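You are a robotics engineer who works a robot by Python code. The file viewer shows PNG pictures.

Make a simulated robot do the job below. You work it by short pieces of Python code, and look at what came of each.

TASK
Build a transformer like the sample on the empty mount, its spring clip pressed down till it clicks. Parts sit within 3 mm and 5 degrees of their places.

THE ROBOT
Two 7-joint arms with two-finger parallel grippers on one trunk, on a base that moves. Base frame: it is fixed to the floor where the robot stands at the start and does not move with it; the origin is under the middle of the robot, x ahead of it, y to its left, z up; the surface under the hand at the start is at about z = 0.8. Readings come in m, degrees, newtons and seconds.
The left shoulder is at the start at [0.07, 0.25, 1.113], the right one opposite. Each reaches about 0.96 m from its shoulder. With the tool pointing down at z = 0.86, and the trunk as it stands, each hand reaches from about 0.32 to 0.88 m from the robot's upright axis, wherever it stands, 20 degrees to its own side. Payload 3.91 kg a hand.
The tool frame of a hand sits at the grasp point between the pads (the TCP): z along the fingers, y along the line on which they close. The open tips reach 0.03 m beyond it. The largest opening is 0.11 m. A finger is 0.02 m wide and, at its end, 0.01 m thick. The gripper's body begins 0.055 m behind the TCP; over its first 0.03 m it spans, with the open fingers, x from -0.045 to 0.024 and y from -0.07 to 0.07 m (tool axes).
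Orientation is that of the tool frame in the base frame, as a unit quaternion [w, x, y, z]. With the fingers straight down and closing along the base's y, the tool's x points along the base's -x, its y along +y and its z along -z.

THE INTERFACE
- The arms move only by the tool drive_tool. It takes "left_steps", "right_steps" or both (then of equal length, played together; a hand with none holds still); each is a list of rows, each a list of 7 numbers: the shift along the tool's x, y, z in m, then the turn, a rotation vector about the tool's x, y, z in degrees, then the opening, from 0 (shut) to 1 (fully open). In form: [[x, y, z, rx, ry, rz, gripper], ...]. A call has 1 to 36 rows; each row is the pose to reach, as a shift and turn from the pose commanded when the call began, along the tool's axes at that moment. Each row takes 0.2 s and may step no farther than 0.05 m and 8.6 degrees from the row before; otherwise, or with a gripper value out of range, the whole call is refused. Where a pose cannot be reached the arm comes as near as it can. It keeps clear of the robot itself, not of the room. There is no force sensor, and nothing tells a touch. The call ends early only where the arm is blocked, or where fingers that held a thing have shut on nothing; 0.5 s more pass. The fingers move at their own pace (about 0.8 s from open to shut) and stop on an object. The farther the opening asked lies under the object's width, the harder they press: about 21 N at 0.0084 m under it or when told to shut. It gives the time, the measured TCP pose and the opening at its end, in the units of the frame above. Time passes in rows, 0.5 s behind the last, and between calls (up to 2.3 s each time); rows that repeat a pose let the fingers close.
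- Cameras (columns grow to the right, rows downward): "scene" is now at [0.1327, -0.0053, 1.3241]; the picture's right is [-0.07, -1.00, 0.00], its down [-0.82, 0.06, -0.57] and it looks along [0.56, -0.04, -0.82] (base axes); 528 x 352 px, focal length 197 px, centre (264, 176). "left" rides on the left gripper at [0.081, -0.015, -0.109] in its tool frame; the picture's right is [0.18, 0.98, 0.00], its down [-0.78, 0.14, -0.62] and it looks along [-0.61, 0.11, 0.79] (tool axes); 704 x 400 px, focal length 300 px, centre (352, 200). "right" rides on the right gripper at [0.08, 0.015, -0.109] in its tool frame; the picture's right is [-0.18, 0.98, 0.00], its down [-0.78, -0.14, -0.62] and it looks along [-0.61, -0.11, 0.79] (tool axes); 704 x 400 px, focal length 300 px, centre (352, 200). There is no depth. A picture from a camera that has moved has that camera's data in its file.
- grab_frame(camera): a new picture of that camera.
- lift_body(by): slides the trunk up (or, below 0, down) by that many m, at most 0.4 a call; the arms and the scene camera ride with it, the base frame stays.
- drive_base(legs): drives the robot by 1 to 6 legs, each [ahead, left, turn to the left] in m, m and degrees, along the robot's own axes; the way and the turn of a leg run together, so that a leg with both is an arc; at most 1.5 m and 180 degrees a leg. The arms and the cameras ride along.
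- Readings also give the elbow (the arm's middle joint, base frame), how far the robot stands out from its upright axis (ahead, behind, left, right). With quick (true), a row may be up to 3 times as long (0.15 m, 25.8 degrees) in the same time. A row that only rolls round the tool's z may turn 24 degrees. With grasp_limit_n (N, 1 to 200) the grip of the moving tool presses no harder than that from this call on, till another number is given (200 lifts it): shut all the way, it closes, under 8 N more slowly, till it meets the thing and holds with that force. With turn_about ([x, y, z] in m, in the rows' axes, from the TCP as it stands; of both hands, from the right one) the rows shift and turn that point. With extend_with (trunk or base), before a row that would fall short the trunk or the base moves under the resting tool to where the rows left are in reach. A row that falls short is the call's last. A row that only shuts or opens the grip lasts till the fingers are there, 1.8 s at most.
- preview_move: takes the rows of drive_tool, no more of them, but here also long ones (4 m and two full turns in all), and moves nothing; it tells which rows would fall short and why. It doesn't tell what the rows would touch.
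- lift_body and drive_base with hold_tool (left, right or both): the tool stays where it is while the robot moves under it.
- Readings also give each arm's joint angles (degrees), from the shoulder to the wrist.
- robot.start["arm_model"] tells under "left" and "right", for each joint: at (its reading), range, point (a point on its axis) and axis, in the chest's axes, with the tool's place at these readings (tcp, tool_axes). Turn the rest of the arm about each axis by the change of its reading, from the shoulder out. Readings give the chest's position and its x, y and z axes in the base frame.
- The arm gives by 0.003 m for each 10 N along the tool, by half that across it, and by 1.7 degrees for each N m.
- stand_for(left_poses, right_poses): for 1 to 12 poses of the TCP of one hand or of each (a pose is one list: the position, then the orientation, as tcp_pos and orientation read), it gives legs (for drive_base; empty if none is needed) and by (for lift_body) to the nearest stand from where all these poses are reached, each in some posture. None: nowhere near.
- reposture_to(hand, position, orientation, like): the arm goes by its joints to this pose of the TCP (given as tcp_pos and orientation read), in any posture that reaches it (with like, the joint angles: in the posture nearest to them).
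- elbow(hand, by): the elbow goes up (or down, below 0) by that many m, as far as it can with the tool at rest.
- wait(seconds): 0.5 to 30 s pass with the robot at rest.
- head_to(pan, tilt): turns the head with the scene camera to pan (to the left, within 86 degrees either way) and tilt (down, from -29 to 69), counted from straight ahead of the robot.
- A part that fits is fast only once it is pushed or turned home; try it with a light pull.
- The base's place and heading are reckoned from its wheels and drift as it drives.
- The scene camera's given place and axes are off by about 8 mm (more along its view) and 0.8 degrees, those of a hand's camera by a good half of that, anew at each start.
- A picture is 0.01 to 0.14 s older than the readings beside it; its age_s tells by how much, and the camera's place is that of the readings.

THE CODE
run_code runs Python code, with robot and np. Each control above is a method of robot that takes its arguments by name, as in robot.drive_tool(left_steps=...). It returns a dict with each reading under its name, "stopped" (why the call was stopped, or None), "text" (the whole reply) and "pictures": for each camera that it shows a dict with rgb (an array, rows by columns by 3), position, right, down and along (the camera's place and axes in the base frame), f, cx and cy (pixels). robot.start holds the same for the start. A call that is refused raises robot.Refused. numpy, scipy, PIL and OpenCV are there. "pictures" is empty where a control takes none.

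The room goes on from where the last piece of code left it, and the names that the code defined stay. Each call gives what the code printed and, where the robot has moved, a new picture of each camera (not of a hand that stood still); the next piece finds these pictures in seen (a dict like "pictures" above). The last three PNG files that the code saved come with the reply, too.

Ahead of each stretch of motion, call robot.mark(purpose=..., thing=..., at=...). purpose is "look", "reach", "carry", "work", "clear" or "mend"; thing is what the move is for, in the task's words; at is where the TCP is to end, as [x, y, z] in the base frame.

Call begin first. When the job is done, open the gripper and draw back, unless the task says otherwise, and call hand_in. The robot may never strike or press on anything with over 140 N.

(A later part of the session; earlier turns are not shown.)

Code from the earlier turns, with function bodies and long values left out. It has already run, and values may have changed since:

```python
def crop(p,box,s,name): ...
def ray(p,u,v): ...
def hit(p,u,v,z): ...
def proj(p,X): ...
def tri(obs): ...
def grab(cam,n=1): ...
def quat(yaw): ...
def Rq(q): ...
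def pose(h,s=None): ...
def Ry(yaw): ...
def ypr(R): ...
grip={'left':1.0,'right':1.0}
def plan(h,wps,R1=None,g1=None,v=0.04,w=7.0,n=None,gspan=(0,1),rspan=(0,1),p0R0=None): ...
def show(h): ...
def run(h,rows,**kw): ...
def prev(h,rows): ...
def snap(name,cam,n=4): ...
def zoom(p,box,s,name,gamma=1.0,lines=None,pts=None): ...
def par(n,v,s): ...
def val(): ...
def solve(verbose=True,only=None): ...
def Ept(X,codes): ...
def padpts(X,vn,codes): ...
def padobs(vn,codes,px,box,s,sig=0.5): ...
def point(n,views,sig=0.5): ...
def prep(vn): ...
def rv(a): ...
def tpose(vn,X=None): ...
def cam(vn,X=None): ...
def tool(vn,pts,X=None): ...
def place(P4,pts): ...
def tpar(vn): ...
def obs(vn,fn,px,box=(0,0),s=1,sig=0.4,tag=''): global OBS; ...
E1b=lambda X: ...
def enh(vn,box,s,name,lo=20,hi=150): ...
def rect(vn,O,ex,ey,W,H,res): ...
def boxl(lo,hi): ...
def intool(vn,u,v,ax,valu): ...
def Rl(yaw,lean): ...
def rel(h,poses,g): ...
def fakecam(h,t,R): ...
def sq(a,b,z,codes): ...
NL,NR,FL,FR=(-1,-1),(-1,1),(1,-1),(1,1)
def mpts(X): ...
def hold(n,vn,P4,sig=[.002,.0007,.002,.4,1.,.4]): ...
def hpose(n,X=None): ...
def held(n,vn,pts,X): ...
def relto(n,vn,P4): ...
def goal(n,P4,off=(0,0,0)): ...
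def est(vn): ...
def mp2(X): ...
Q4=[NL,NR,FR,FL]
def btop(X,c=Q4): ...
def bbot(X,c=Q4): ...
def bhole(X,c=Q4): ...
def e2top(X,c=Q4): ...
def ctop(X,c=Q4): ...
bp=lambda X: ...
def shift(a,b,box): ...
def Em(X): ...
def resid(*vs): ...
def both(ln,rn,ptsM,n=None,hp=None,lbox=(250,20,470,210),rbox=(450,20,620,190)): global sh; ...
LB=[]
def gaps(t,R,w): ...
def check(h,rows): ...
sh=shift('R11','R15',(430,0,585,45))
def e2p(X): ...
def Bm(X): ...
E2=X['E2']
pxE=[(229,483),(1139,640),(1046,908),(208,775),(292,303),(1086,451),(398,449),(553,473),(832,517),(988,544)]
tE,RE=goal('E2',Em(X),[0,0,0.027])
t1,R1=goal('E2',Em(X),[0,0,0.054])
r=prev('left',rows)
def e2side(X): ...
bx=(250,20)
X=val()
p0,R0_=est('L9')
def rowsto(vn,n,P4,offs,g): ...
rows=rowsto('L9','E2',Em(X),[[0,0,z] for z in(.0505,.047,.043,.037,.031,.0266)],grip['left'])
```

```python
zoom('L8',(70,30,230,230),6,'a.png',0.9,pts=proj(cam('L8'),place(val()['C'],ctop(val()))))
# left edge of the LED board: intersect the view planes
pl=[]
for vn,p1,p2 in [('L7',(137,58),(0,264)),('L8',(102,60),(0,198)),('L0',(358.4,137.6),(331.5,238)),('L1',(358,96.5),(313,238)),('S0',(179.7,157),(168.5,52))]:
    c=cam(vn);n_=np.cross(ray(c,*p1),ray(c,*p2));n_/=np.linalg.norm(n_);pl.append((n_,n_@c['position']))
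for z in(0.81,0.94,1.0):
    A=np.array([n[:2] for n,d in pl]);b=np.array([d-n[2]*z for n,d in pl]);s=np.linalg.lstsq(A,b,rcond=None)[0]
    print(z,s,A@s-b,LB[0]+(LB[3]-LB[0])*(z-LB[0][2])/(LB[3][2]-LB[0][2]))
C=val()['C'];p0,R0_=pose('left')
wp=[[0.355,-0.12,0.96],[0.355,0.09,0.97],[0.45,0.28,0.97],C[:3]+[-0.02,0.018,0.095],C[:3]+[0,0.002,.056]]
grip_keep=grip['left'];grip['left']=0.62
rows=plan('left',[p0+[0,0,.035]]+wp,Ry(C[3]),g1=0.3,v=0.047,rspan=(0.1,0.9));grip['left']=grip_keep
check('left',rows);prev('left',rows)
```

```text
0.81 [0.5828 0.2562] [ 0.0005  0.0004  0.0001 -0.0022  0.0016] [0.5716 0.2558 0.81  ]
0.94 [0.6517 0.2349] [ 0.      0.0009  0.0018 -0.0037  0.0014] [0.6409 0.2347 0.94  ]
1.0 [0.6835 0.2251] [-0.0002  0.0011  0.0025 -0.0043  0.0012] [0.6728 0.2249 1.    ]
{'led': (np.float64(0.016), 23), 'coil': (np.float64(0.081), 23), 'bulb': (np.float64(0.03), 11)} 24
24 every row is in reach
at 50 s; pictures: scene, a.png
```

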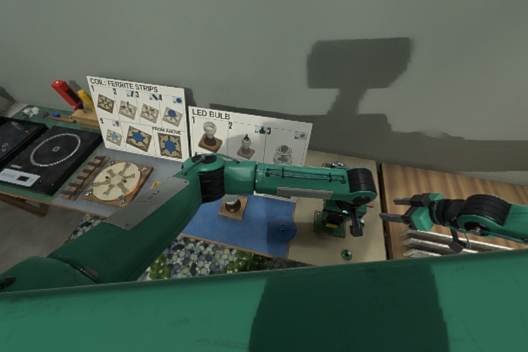

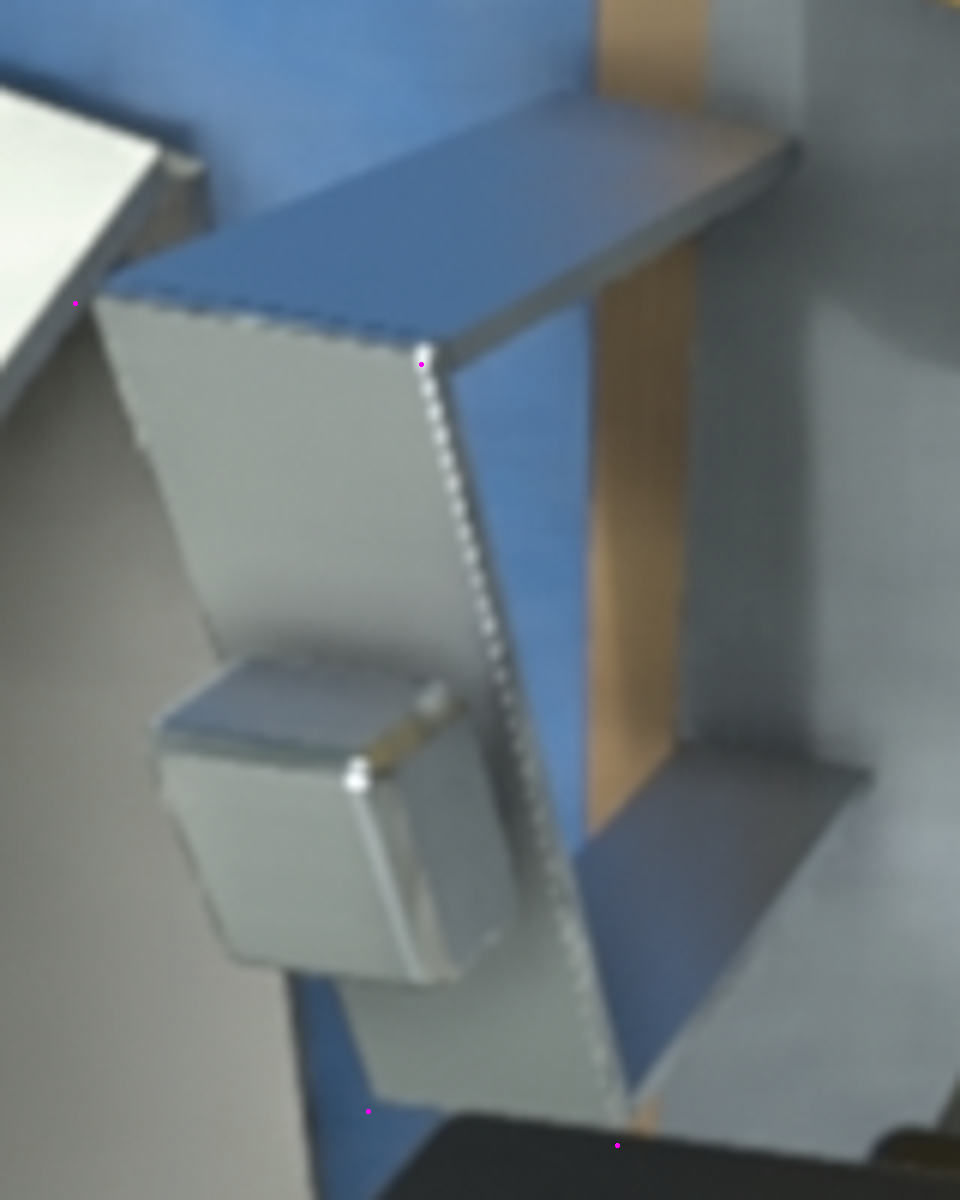

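```python
obs('L8',lambda X:place(X['C'],ctop(X,[NL,FR,FL])+sq(X['Cd'][0],X['Cd'][1],-X['Cl'][0],[NL,FL])+sq(X['Cd'][0],X['Cd'][1]-X['Cl'][1],-X['Cl'][0],[NR,FR])),[(431,347),(376,1099),(90,294),(803,140),(578,86),(878,773),(680,740)],(70,30),6,0.7,tag='C')
solve(False);C=val()['C'];print(C,val()['Cl'],val()['v_L8'])
p0,_=pose('left');grip['left']=0.62
up=p0+[0,0.002,0.04]
robot.mark(purpose='clear',thing='upper E core',at=up.round(4).tolist())
run('left',np.vstack([[0,0,0,0,0,0,0.62],plan('left',[up],n=2)]))
robot.mark(purpose='reach',thing='spring clip',at=(C[:3]+[0,0,.031]).round(4).tolist())
wp=[[0.353,-0.12,0.96],[0.352,0.09,0.975],[0.45,0.28,0.975],C[:3]+[-0.02,0.018,0.095],C[:3]+[0,0.001,.056]]
rows=plan('left',wp,Ry(C[3]),g1=0.3,v=0.047,rspan=(0.05,0.9))
check('left',rows);r=prev('left',rows); assert 'every row' in r['text']
run('left',rows)
snap('L11','left',6);snap('R18','right',6);X=val()
def cfeet(X,c=Q4): return sq(X['Cd'][0],X['Cd'][1],-X['Cl'][0],c)
def cknob(X,c=Q4): return sq(*X['Cd'][3:5],X['Cd'][5]-X['Cd'][2],c)
zoom('L11',(270,60,440,200),8,'a.png',0.8,pts=proj(cam('L11'),place(X['C'],ctop(X)+cfeet(X)+cknob(X))))
sh=shift('R11','R18',(430,0,585,45));print(sh)
zoom('R18',(450,20,620,170),7,'b.png',0.65,pts=sh+proj(cam('R11'),place(Em(X),np.array(e2side(X)+e2p(X)[2:3])+[0,0,.027])))
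```

```text
[  0.6023   0.2924   0.8516 -96.2389] [0.0522 0.0011] [ 0.0003 -0.0002  0.0004  0.018   0.0074 -0.0188]
left t 51.4 pos [ 0.3606 -0.2476  0.9255] ypr [-17.02  -0.47  -0.05] w 0.0688 q [63.4, -15.6, -93.0, 85.1, 63.5, -91.8, 83.8] stopped None
{'led': (np.float64(0.015), 22), 'coil': (np.float64(0.08), 22), 'bulb': (np.float64(0.034), 10)} 23
23 every row is in reach
left t 56.7 pos [0.6036 0.2935 0.9056] ypr [-96.16  -0.17  -0.15] w 0.0317 q [75.4, 48.1, -96.8, 91.9, 79.4, -72.8, -50.4] stopped None
L11 cam in tool [ 0.0811 -0.0149 -0.1102] [-31.4588 -26.3838  76.6531]
R18 cam in tool [ 0.0816  0.0143 -0.1096] [-27.6255 -33.0691  96.2727]
[-1.0181  0.7532]
at 57 s; pictures: scene, left, a.png, b.png
```

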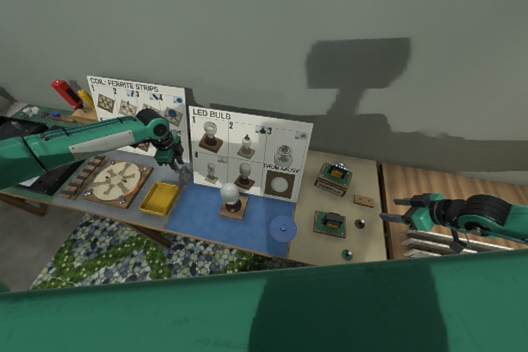

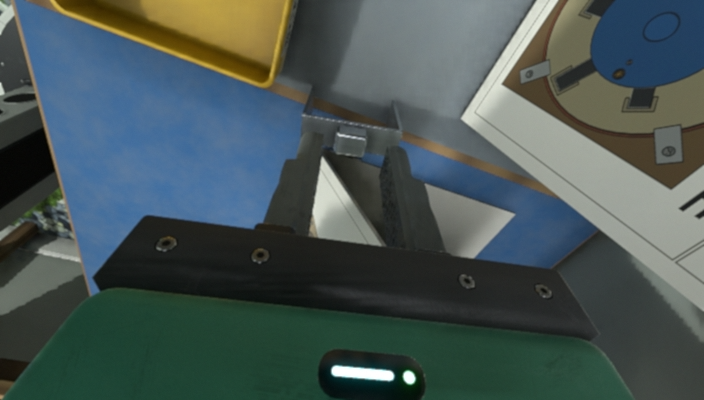

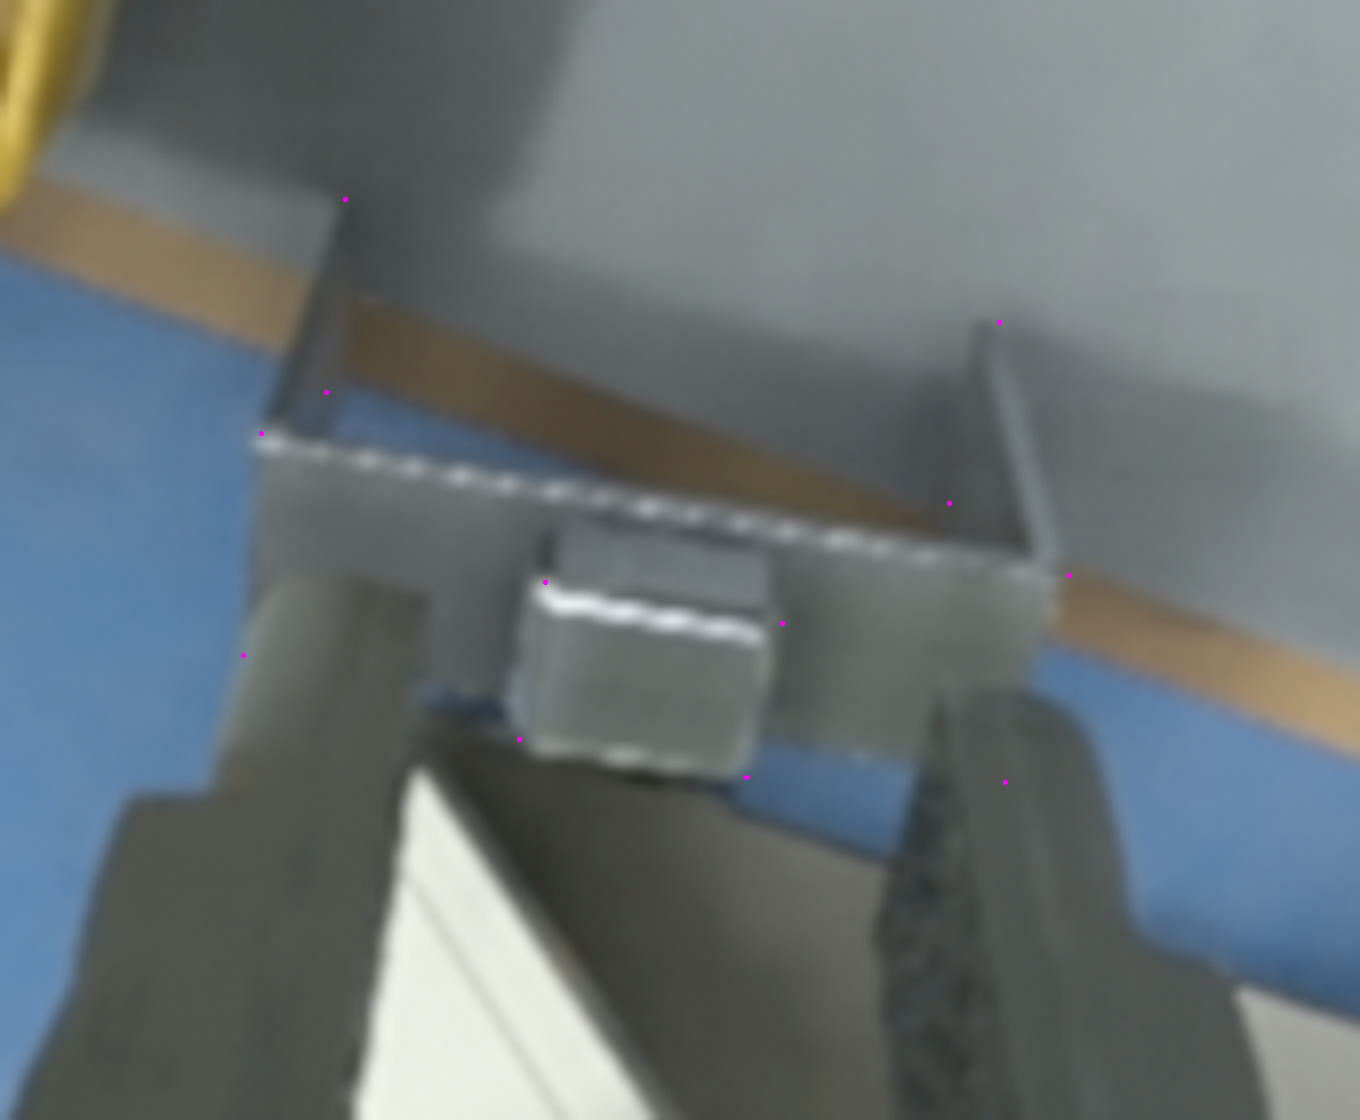

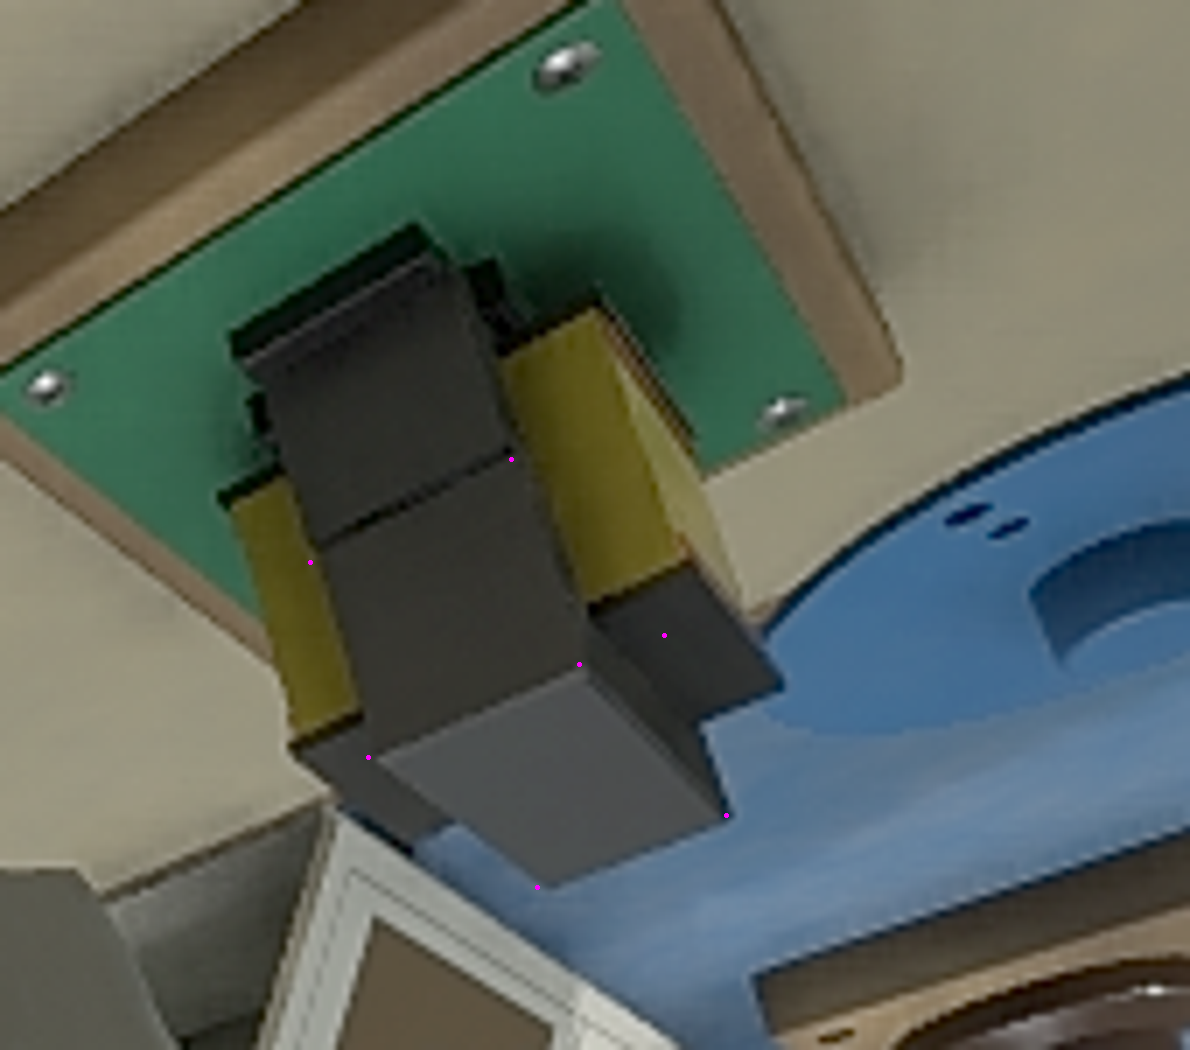

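```python
bx=(270,60)
obs('L11',lambda X:place(X['C'],ctop(X,[NL,NR])+cfeet(X,[NL,NR])+cknob(X)),[(252,436),(1064,574),(341,198),(999,320),(535,588),(776,630),(745,782),(512,745)],bx,8,0.55,tag='C')
padobs('L11',[(1,-1),(1,1),(-1,1)],[(432,596),(940,685),(872,930)],bx,8,0.7)
par('Um',[0,0,0,.027],[.0005,.0005,1,.0005])
def Um(X): return np.r_[place(Em(X),[[X['Um'][0],X['Um'][1],X['Um'][3]]])[0],Em(X)[3]+X['Um'][2]]
obs('R11',lambda X:place(Um(X),e2p(X)[:4]),np.array([(586,660),(733,817),(546,887),(373,755)])-sh*7,(450,20),7,0.5,tag='Um')
solve(False);X=val();C=X['C'];resid('L11');print(C,X['Cd'],X['Cl'],X['Um'],X['pad'])
t0,R0_=est('L11');tg=C[:3]+[0,0,.0304];print(tg-t0);assert np.abs((tg-t0)[:2]).max()<0.005
rows=plan('left',[t0+(tg-t0)*[.85,.85,.5],tg],Ry(C[3]),n=3,p0R0=(t0,R0_))
rows=np.vstack([rows,rows[-1],np.r_[rows[-1,:6],0.0]])
run('left',rows,grasp_limit_n=21)
snap('L12','left',6)
zoom('L12',(270,70,440,210),8,'a.png',0.8,pts=proj(cam('L12'),place(X['C'],ctop(X)+cfeet(X)+cknob(X))))
```

```text
[('L11', 'C', 0.26), ('L11', 'pad', 0.31)]
[  0.6021   0.2925   0.8519 -96.1671] [0.009  0.0299 0.0568 0.0063 0.0085 0.0674] [0.0522 0.0011] [-0.0005  0.0001  0.0541  0.0271] [0.0095 0.0297 0.0008]
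[-0.0016 -0.0012 -0.0232]
left t 58.2 pos [0.6026 0.2928 0.8836] ypr [-96.24   0.01   0.16] w 0.0169 q [74.1, 47.3, -98.3, 90.6, 78.3, -70.1, -50.1] stopped None
L12 cam in tool [ 0.0799 -0.0144 -0.1085] [-31.5203 -26.3791  76.6351]
at 58 s; pictures: scene, left, a.png
```

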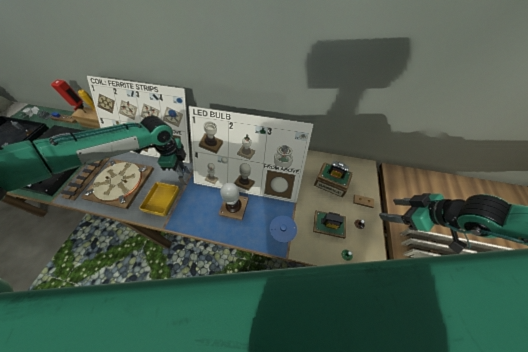

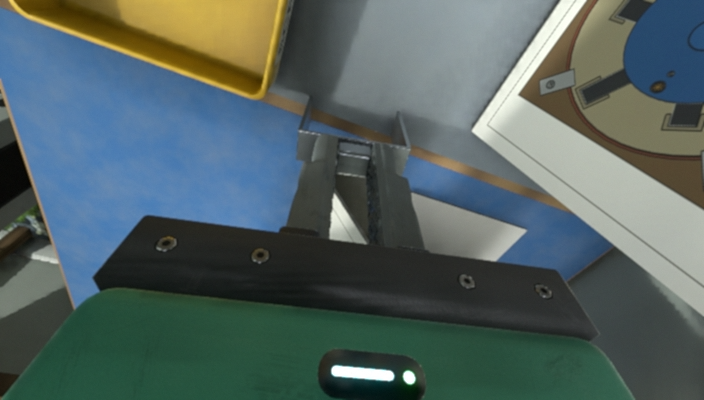

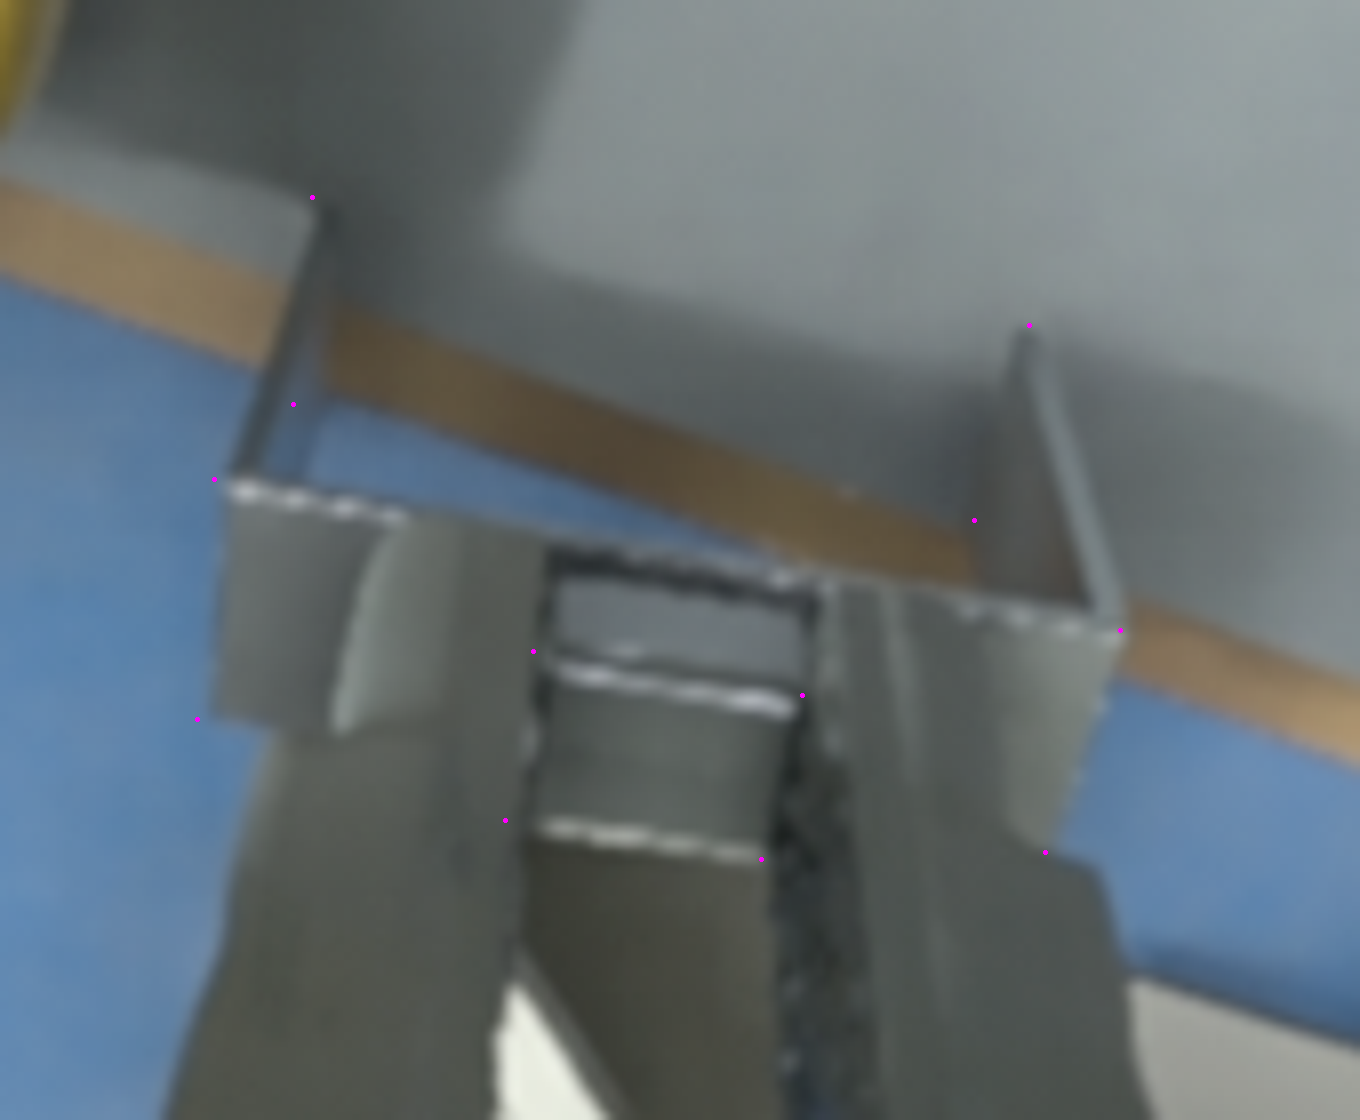

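```python
hold('C','L12',C,[.001,.001,.001,.6,.8,.6])
cp=lambda X:ctop(X,[NL,NR,FL])+cfeet(X,[NL,NR])+cknob(X)
obs('L12',lambda X:held('C','L12',cp(X),X),[(224,481),(1128,630),(210,717),(319,200),(1035,322),(545,652),(810,695),(770,860),(518,823)],(270,70),8,0.5,tag='held')
solve(False,only=['h_C','v_L12']);X=val();print(X['h_C'],hpose('C')[0])
CL=X['Cl'][0]
tC,RC=goal('C',Um(X),[0,0,0.0297]);t1,R1=goal('C',Um(X),[0,0,0.027+CL+0.008])
robot.mark(purpose='carry',thing='spring clip',at=tC.round(4).tolist())
p0,R0_=est('L12')
rows=plan('left',[p0+[-0.002,0.004,0.04],p0+[-0.03,0.014,0.08],[0.45,0.275,0.99],[0.35,0.09,1.0],[0.352,-0.12,0.995],t1+[0,0.02,0.017],t1],R1,v=0.047,rspan=(0.12,0.9),p0R0=(p0,R0_))
check('left',rows);r=prev('left',rows); assert 'every row' in r['text']
run('left',rows)
cside=lambda X:cfeet(X)+ctop(X,[NL,FL,NR])
both('L13','R19',np.array(cside(X))+[-.0005,0,.054+CL+.008],'C',cp,rbox=(460,60,630,240))
```

```text
[ 0.0001  0.0006 -0.0004 -0.0994  0.1241  0.1123] [-0.0001 -0.0001  0.0316]
{'led': (np.float64(0.014), 0), 'coil': (np.float64(0.078), 0), 'bulb': (np.float64(0.052), 12)} 24
24 every row is in reach
left t 64.2 pos [ 0.3575 -0.2476  0.9646] ypr [-17.25   0.24   0.08] w 0.0169 q [69.3, -16.3, -92.8, 87.1, 70.0, -92.1, 86.2] stopped None
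L13 cam in tool [ 0.0807 -0.0165 -0.1095] [-31.5775 -26.4177  76.7053]
R19 cam in tool [ 0.0816  0.0139 -0.1085] [-27.7241 -33.0848  96.1395]
shift [-0.2152  0.7224]
at 64 s; pictures: scene, left, a.png, b.png
```

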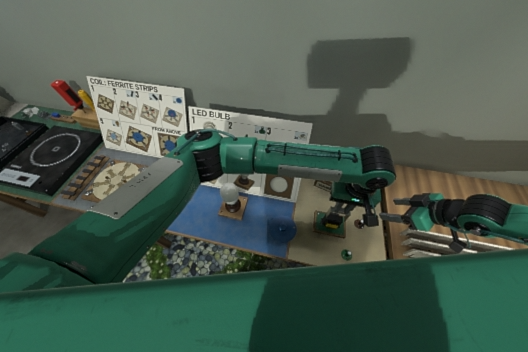

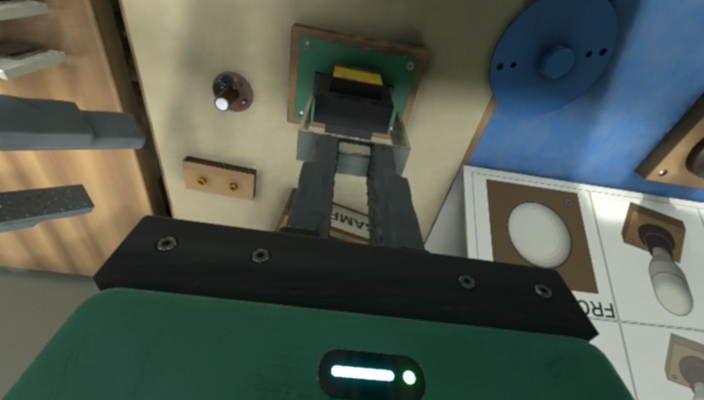

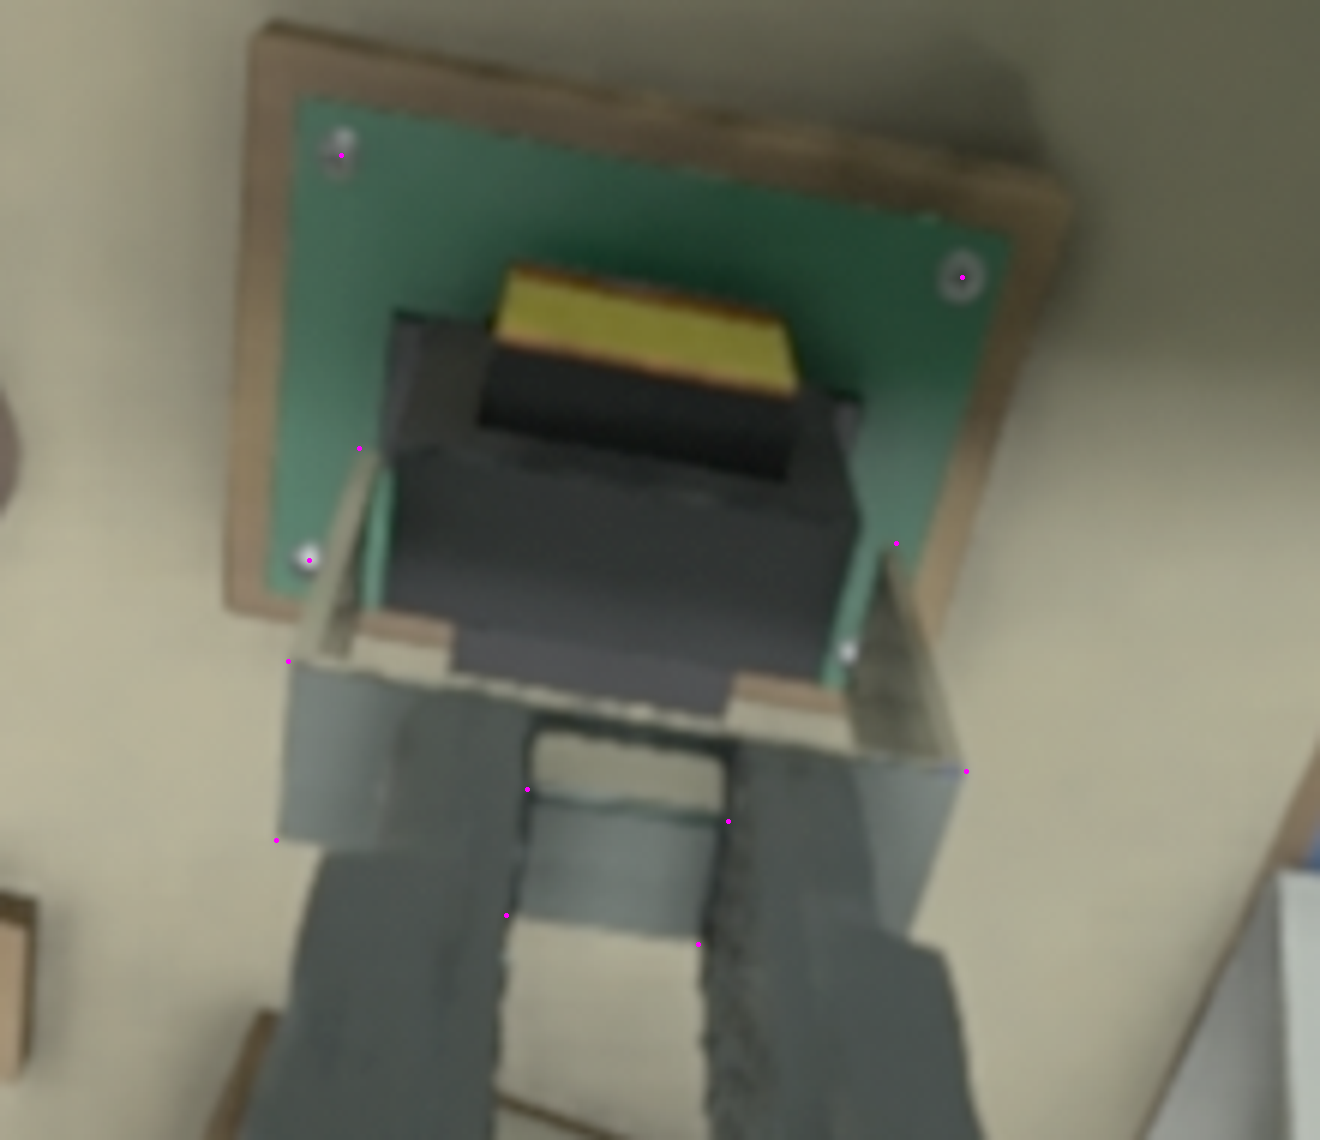

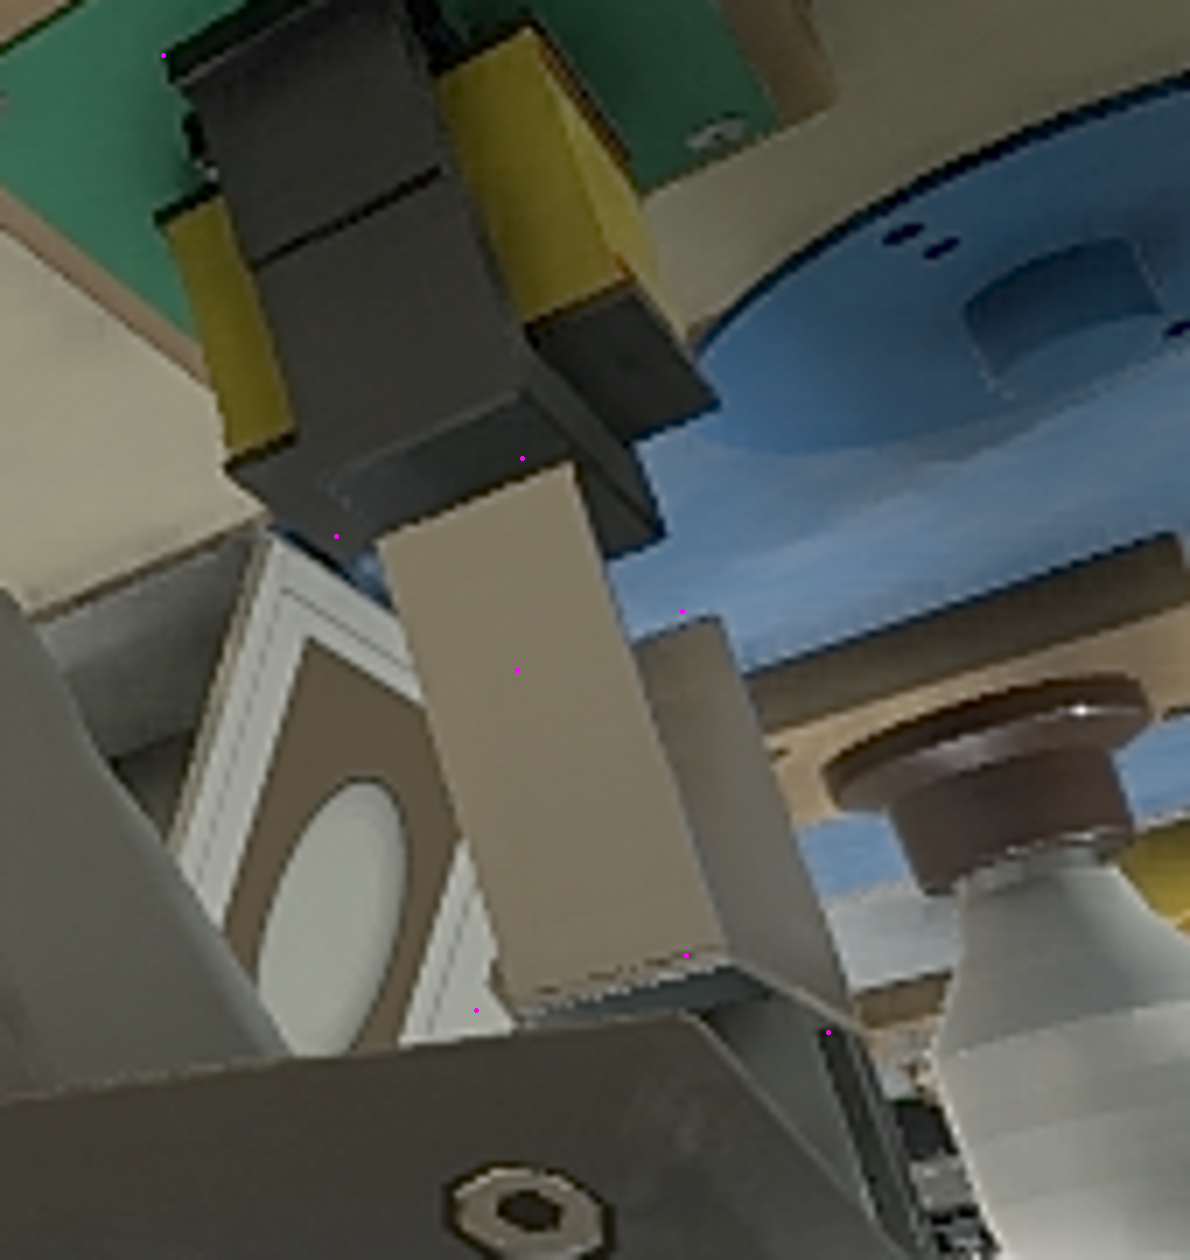

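```python
bx=(250,20)
obs('L13',lambda X:np.vstack([place(X['M'],sq(*X['scr'],Q4)+sq(*X['pcb'],0,[NL,NR,FL])+[mpts(X)[i] for i in(4,7)]),place(Um(X),e2p(X)[:2])]),[(341,154),(961,277),(848,653),(309,559),(298,100),(1014,239),(266,590),(395,310),(863,395),(394,442),(863,516)],bx,6,0.5,tag='ms')
obs('L13',lambda X:X['p_led'][None],[(221.5,103.7)],sig=0.8,tag='led')
obs('L13',lambda X:held('C','L13',cp(X)[:5],X),[(289,661),(966,771),(277,839),(361,448),(897,543)],bx,6,0.5,tag='held')
obs('R11',lambda X:held('C','L13',cfeet(X,[NL,FL,NR])+ctop(X,[NL,FL,NR]),X),np.array([(568,459),(376,540),(722,617),(730,957),(517,1018),(862,1036)])-sh*7,(460,60),7,0.45,tag='C13')
solve(False);X=val();resid('L13','R11','L12');o,a_=relto('C','L13',Um(X));print(X['Um'],X['h_C'],X['Cl'])
zoom('L13',(295,75,415,155),12,'a.png',0.7,pts=np.vstack([proj(cam('L13'),held('C','L13',cp(X)[:5],X)),proj(cam('L13'),place(Um(X),e2p(X)[:4]))]))
```

```text
[('R11', 'ms', 0.28), ('R11', 'md', 0.35), ('R11', 'led', 0.55), ('R11', 'Em', 0.43), ('R11', 'B4', 0.3), ('R11', 'B5', 0.17), ('R11', 'Bm', 0.4), ('R11', 'E9', 0.21), ('R11', 'Um', 0.31), ('L12', 'held', 0.19), ('L13', 'ms', 0.37), ('L13', 'led', 0.22), ('L13', 'held', 0.11), ('R11', 'C13', 0.36)]
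C L13 offset mm [-3.07 -0.25 88.73] deg [-0.11  0.49 -0.37]
[-0.0006 -0.      0.3842  0.0271] [ 0.0003  0.0007 -0.0007 -0.0803  0.2854  0.042 ] [0.0518 0.0013]
at 64 s; pictures: a.png
```

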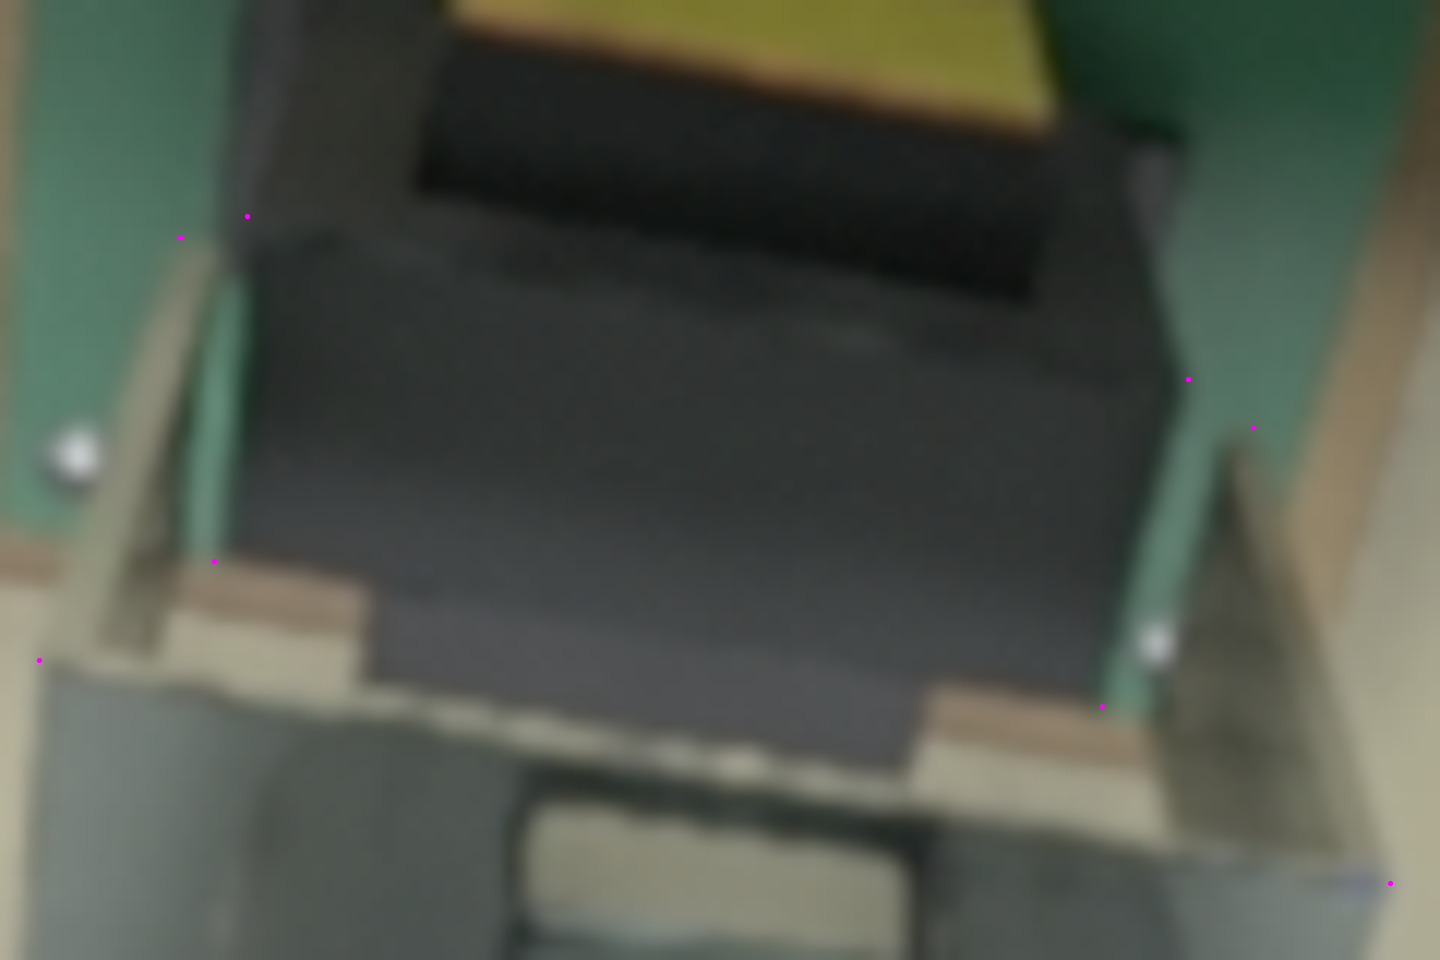

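```python
X=val();Tc=np.r_[place(X['M'],[[-0.0001,-0.0001,0]])[0],X['M'][3]+0.1]
rows=rowsto('L13','C',Tc,[[-0.001,0,.113]]+[[0,0,z] for z in(.1095,.1055,.1,.092,.082,.072,.0645)],0.0)
run('left',rows)
cside2=lambda X:cfeet(X,[NL,FL])+ctop(X,[NL,FL,NR])
both('L14','R20',np.array(cside2(X))+[0.0002,0,.0645],'C',cp)
```

```text
left t 66.2 pos [ 0.3626 -0.2497  0.9112] ypr [-17.36  -0.19   0.26] w 0.0169 q [66.1, -16.4, -97.0, 83.1, 66.9, -87.6, 84.1] stopped None
L14 cam in tool [ 0.08   -0.0129 -0.1102] [-31.6007 -26.3002  76.53  ]
R20 cam in tool [ 0.0816  0.0139 -0.1086] [-27.7179 -33.0814  96.1432]
shift [-0.1784  0.7869]
at 66 s; pictures: scene, left, a.png, b.png
```

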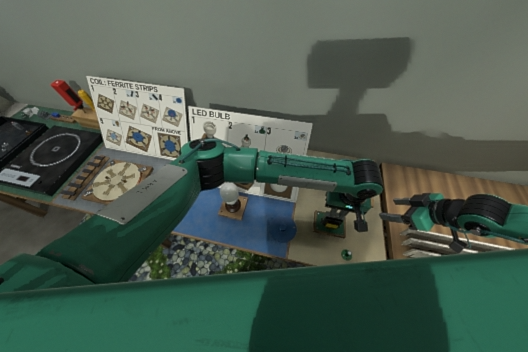

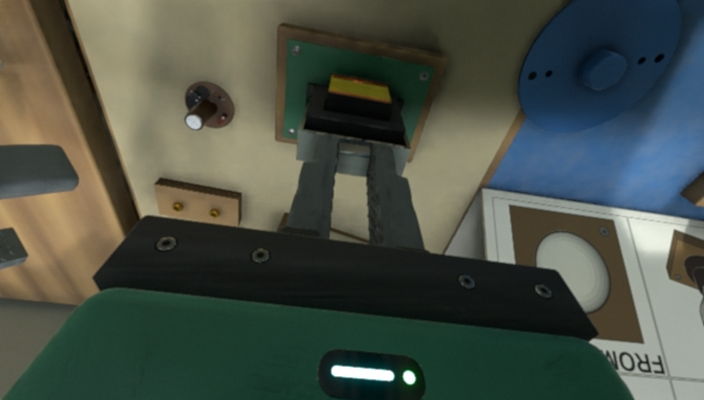

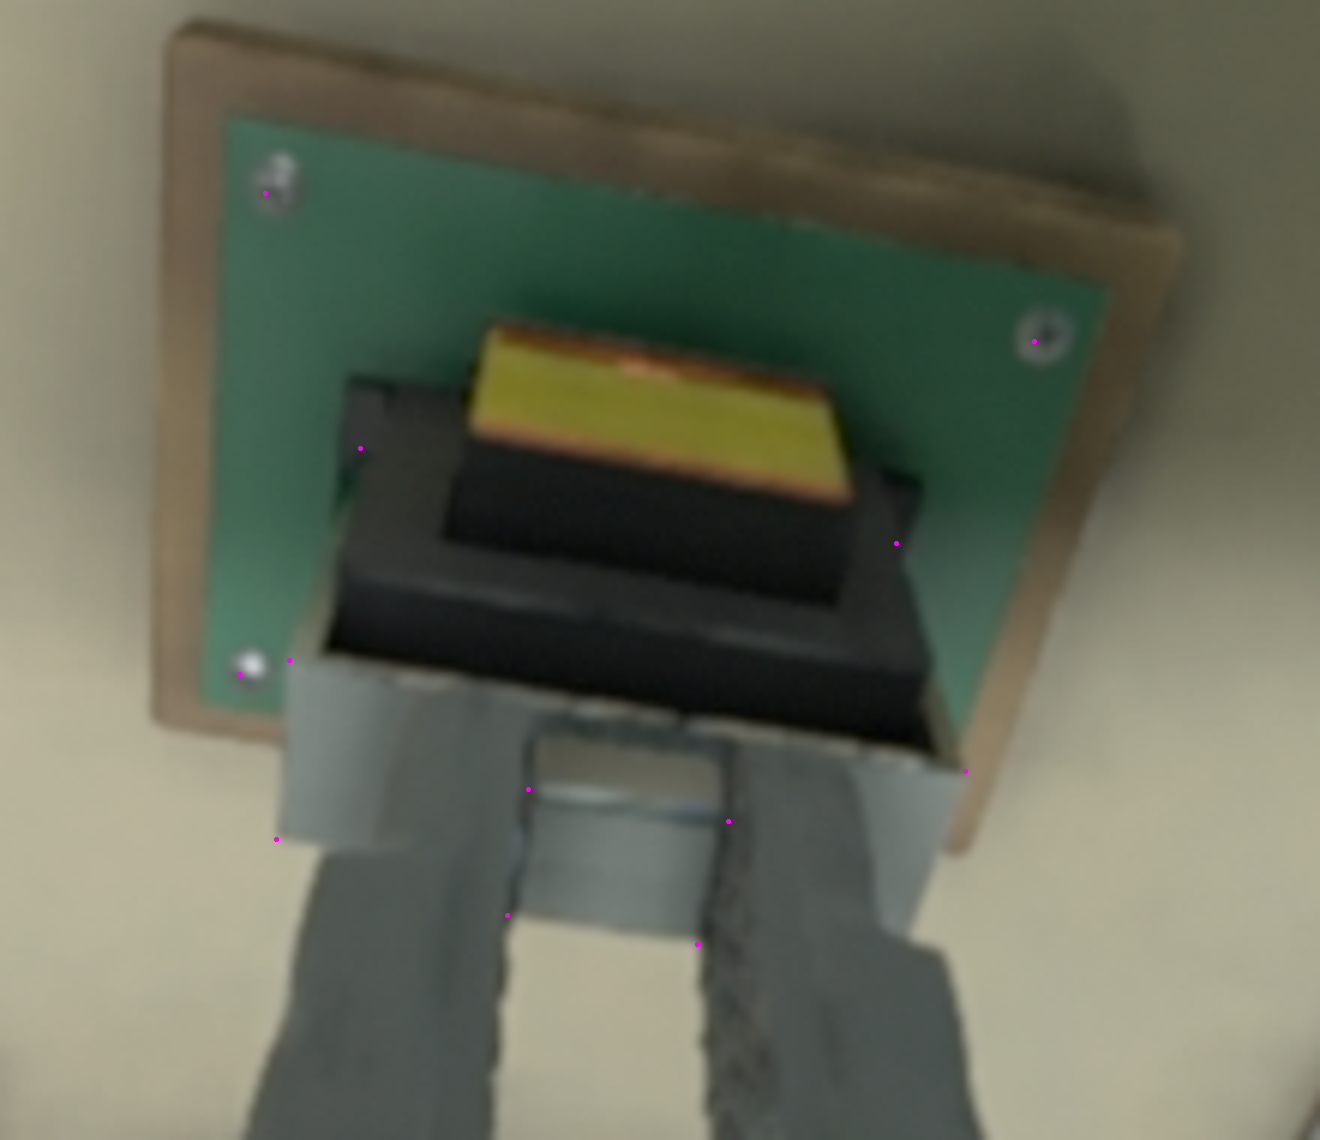

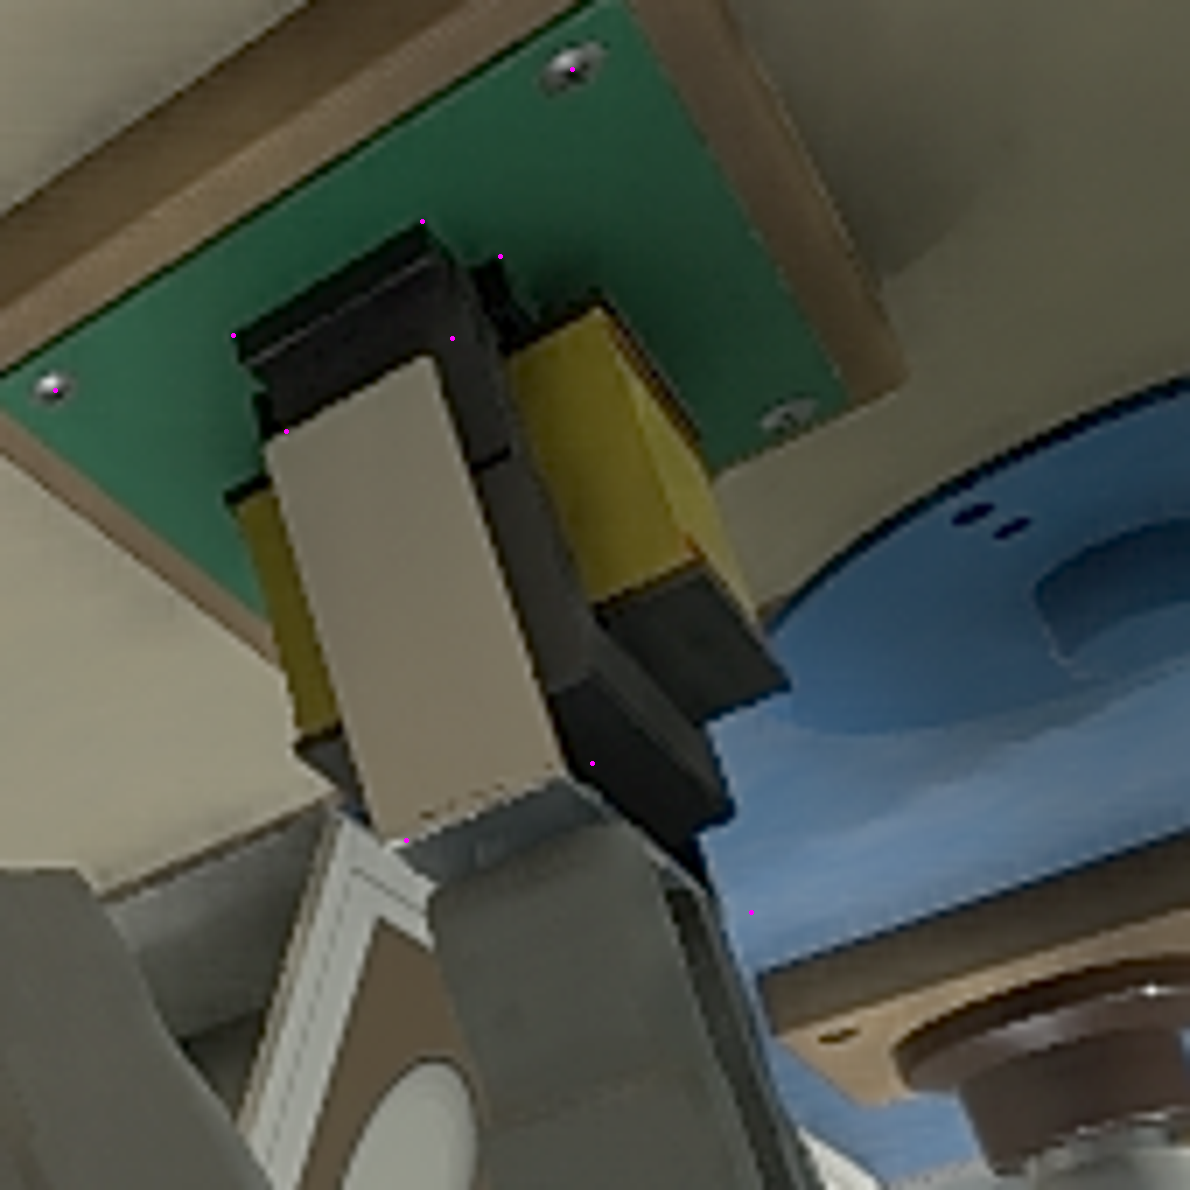

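```python
bx=(250,20)
def lobs(vn,px,led):
    obs(vn,lambda X:place(X['M'],sq(*X['scr'],[NL,NR,FL])+sq(*X['pcb'],0,[NL,NR,FL])+[mpts(X)[i] for i in(4,7)]),px,(250,20),6,0.5,tag='ms')
    obs(vn,lambda X:X['p_led'][None],[led],sig=0.8,tag='led')
def robs(vn,px):
    obs('R11',lambda X:held('C',vn,cside2(X)[:4],X),np.array(px)-sh*7,(450,20),7,0.45,tag='C'+vn)
lobs('L14',[(277,184),(1044,336),(249,668),(225,119),(1111,293),(199,703),(349,373),(924,477)],(193.5,121.3))
robs('L14',[(430,351),(262,443),(571,773),(385,849)])
solve(False);X=val();resid('L14','R11')
Tc=np.r_[place(X['M'],[[-0.0001,-0.0001,0]])[0],X['M'][3]+0.1]
o,a_=relto('C','L14',Tc)
rows=rowsto('L14','C',Tc,[[0.0008,0,.0635],[0.0002,0,.062]],0.0);print(rows)
run('left',rows)
both('L15','R21',np.array(cside2(X))+[0.0002,0,.062],'C',cp)
```

```text
[('R11', 'ms', 0.29), ('R11', 'md', 0.36), ('R11', 'led', 0.56), ('R11', 'Em', 0.43), ('R11', 'B4', 0.3), ('R11', 'B5', 0.17), ('R11', 'Bm', 0.4), ('R11', 'E9', 0.21), ('R11', 'Um', 0.32), ('R11', 'C13', 0.36), ('L14', 'ms', 0.32), ('L14', 'led', 0.18), ('R11', 'CL14', 0.28)]
C L14 offset mm [ 2.27  0.07 64.32] deg [-0.02 -0.08 -0.05]
[[ 0.0014 -0.0001  0.0008 -0.0214  0.0775 -0.0472  0.    ]
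 [ 0.002  -0.0001  0.0023 -0.0214  0.0775 -0.0472  0.    ]]
left t 66.9 pos [ 0.3621 -0.25    0.9107] ypr [-17.49  -0.19   0.26] w 0.0169 q [66.0, -16.4, -97.2, 83.4, 66.7, -87.6, 84.4] stopped None
L15 cam in tool [ 0.0832 -0.0146 -0.1094] [-31.6698 -26.2392  76.47  ]
R21 cam in tool [ 0.0815  0.0139 -0.1085] [-27.728  -33.0853  96.1371]
shift [-0.2417  0.736 ]
at 67 s; pictures: scene, a.png, b.png
```

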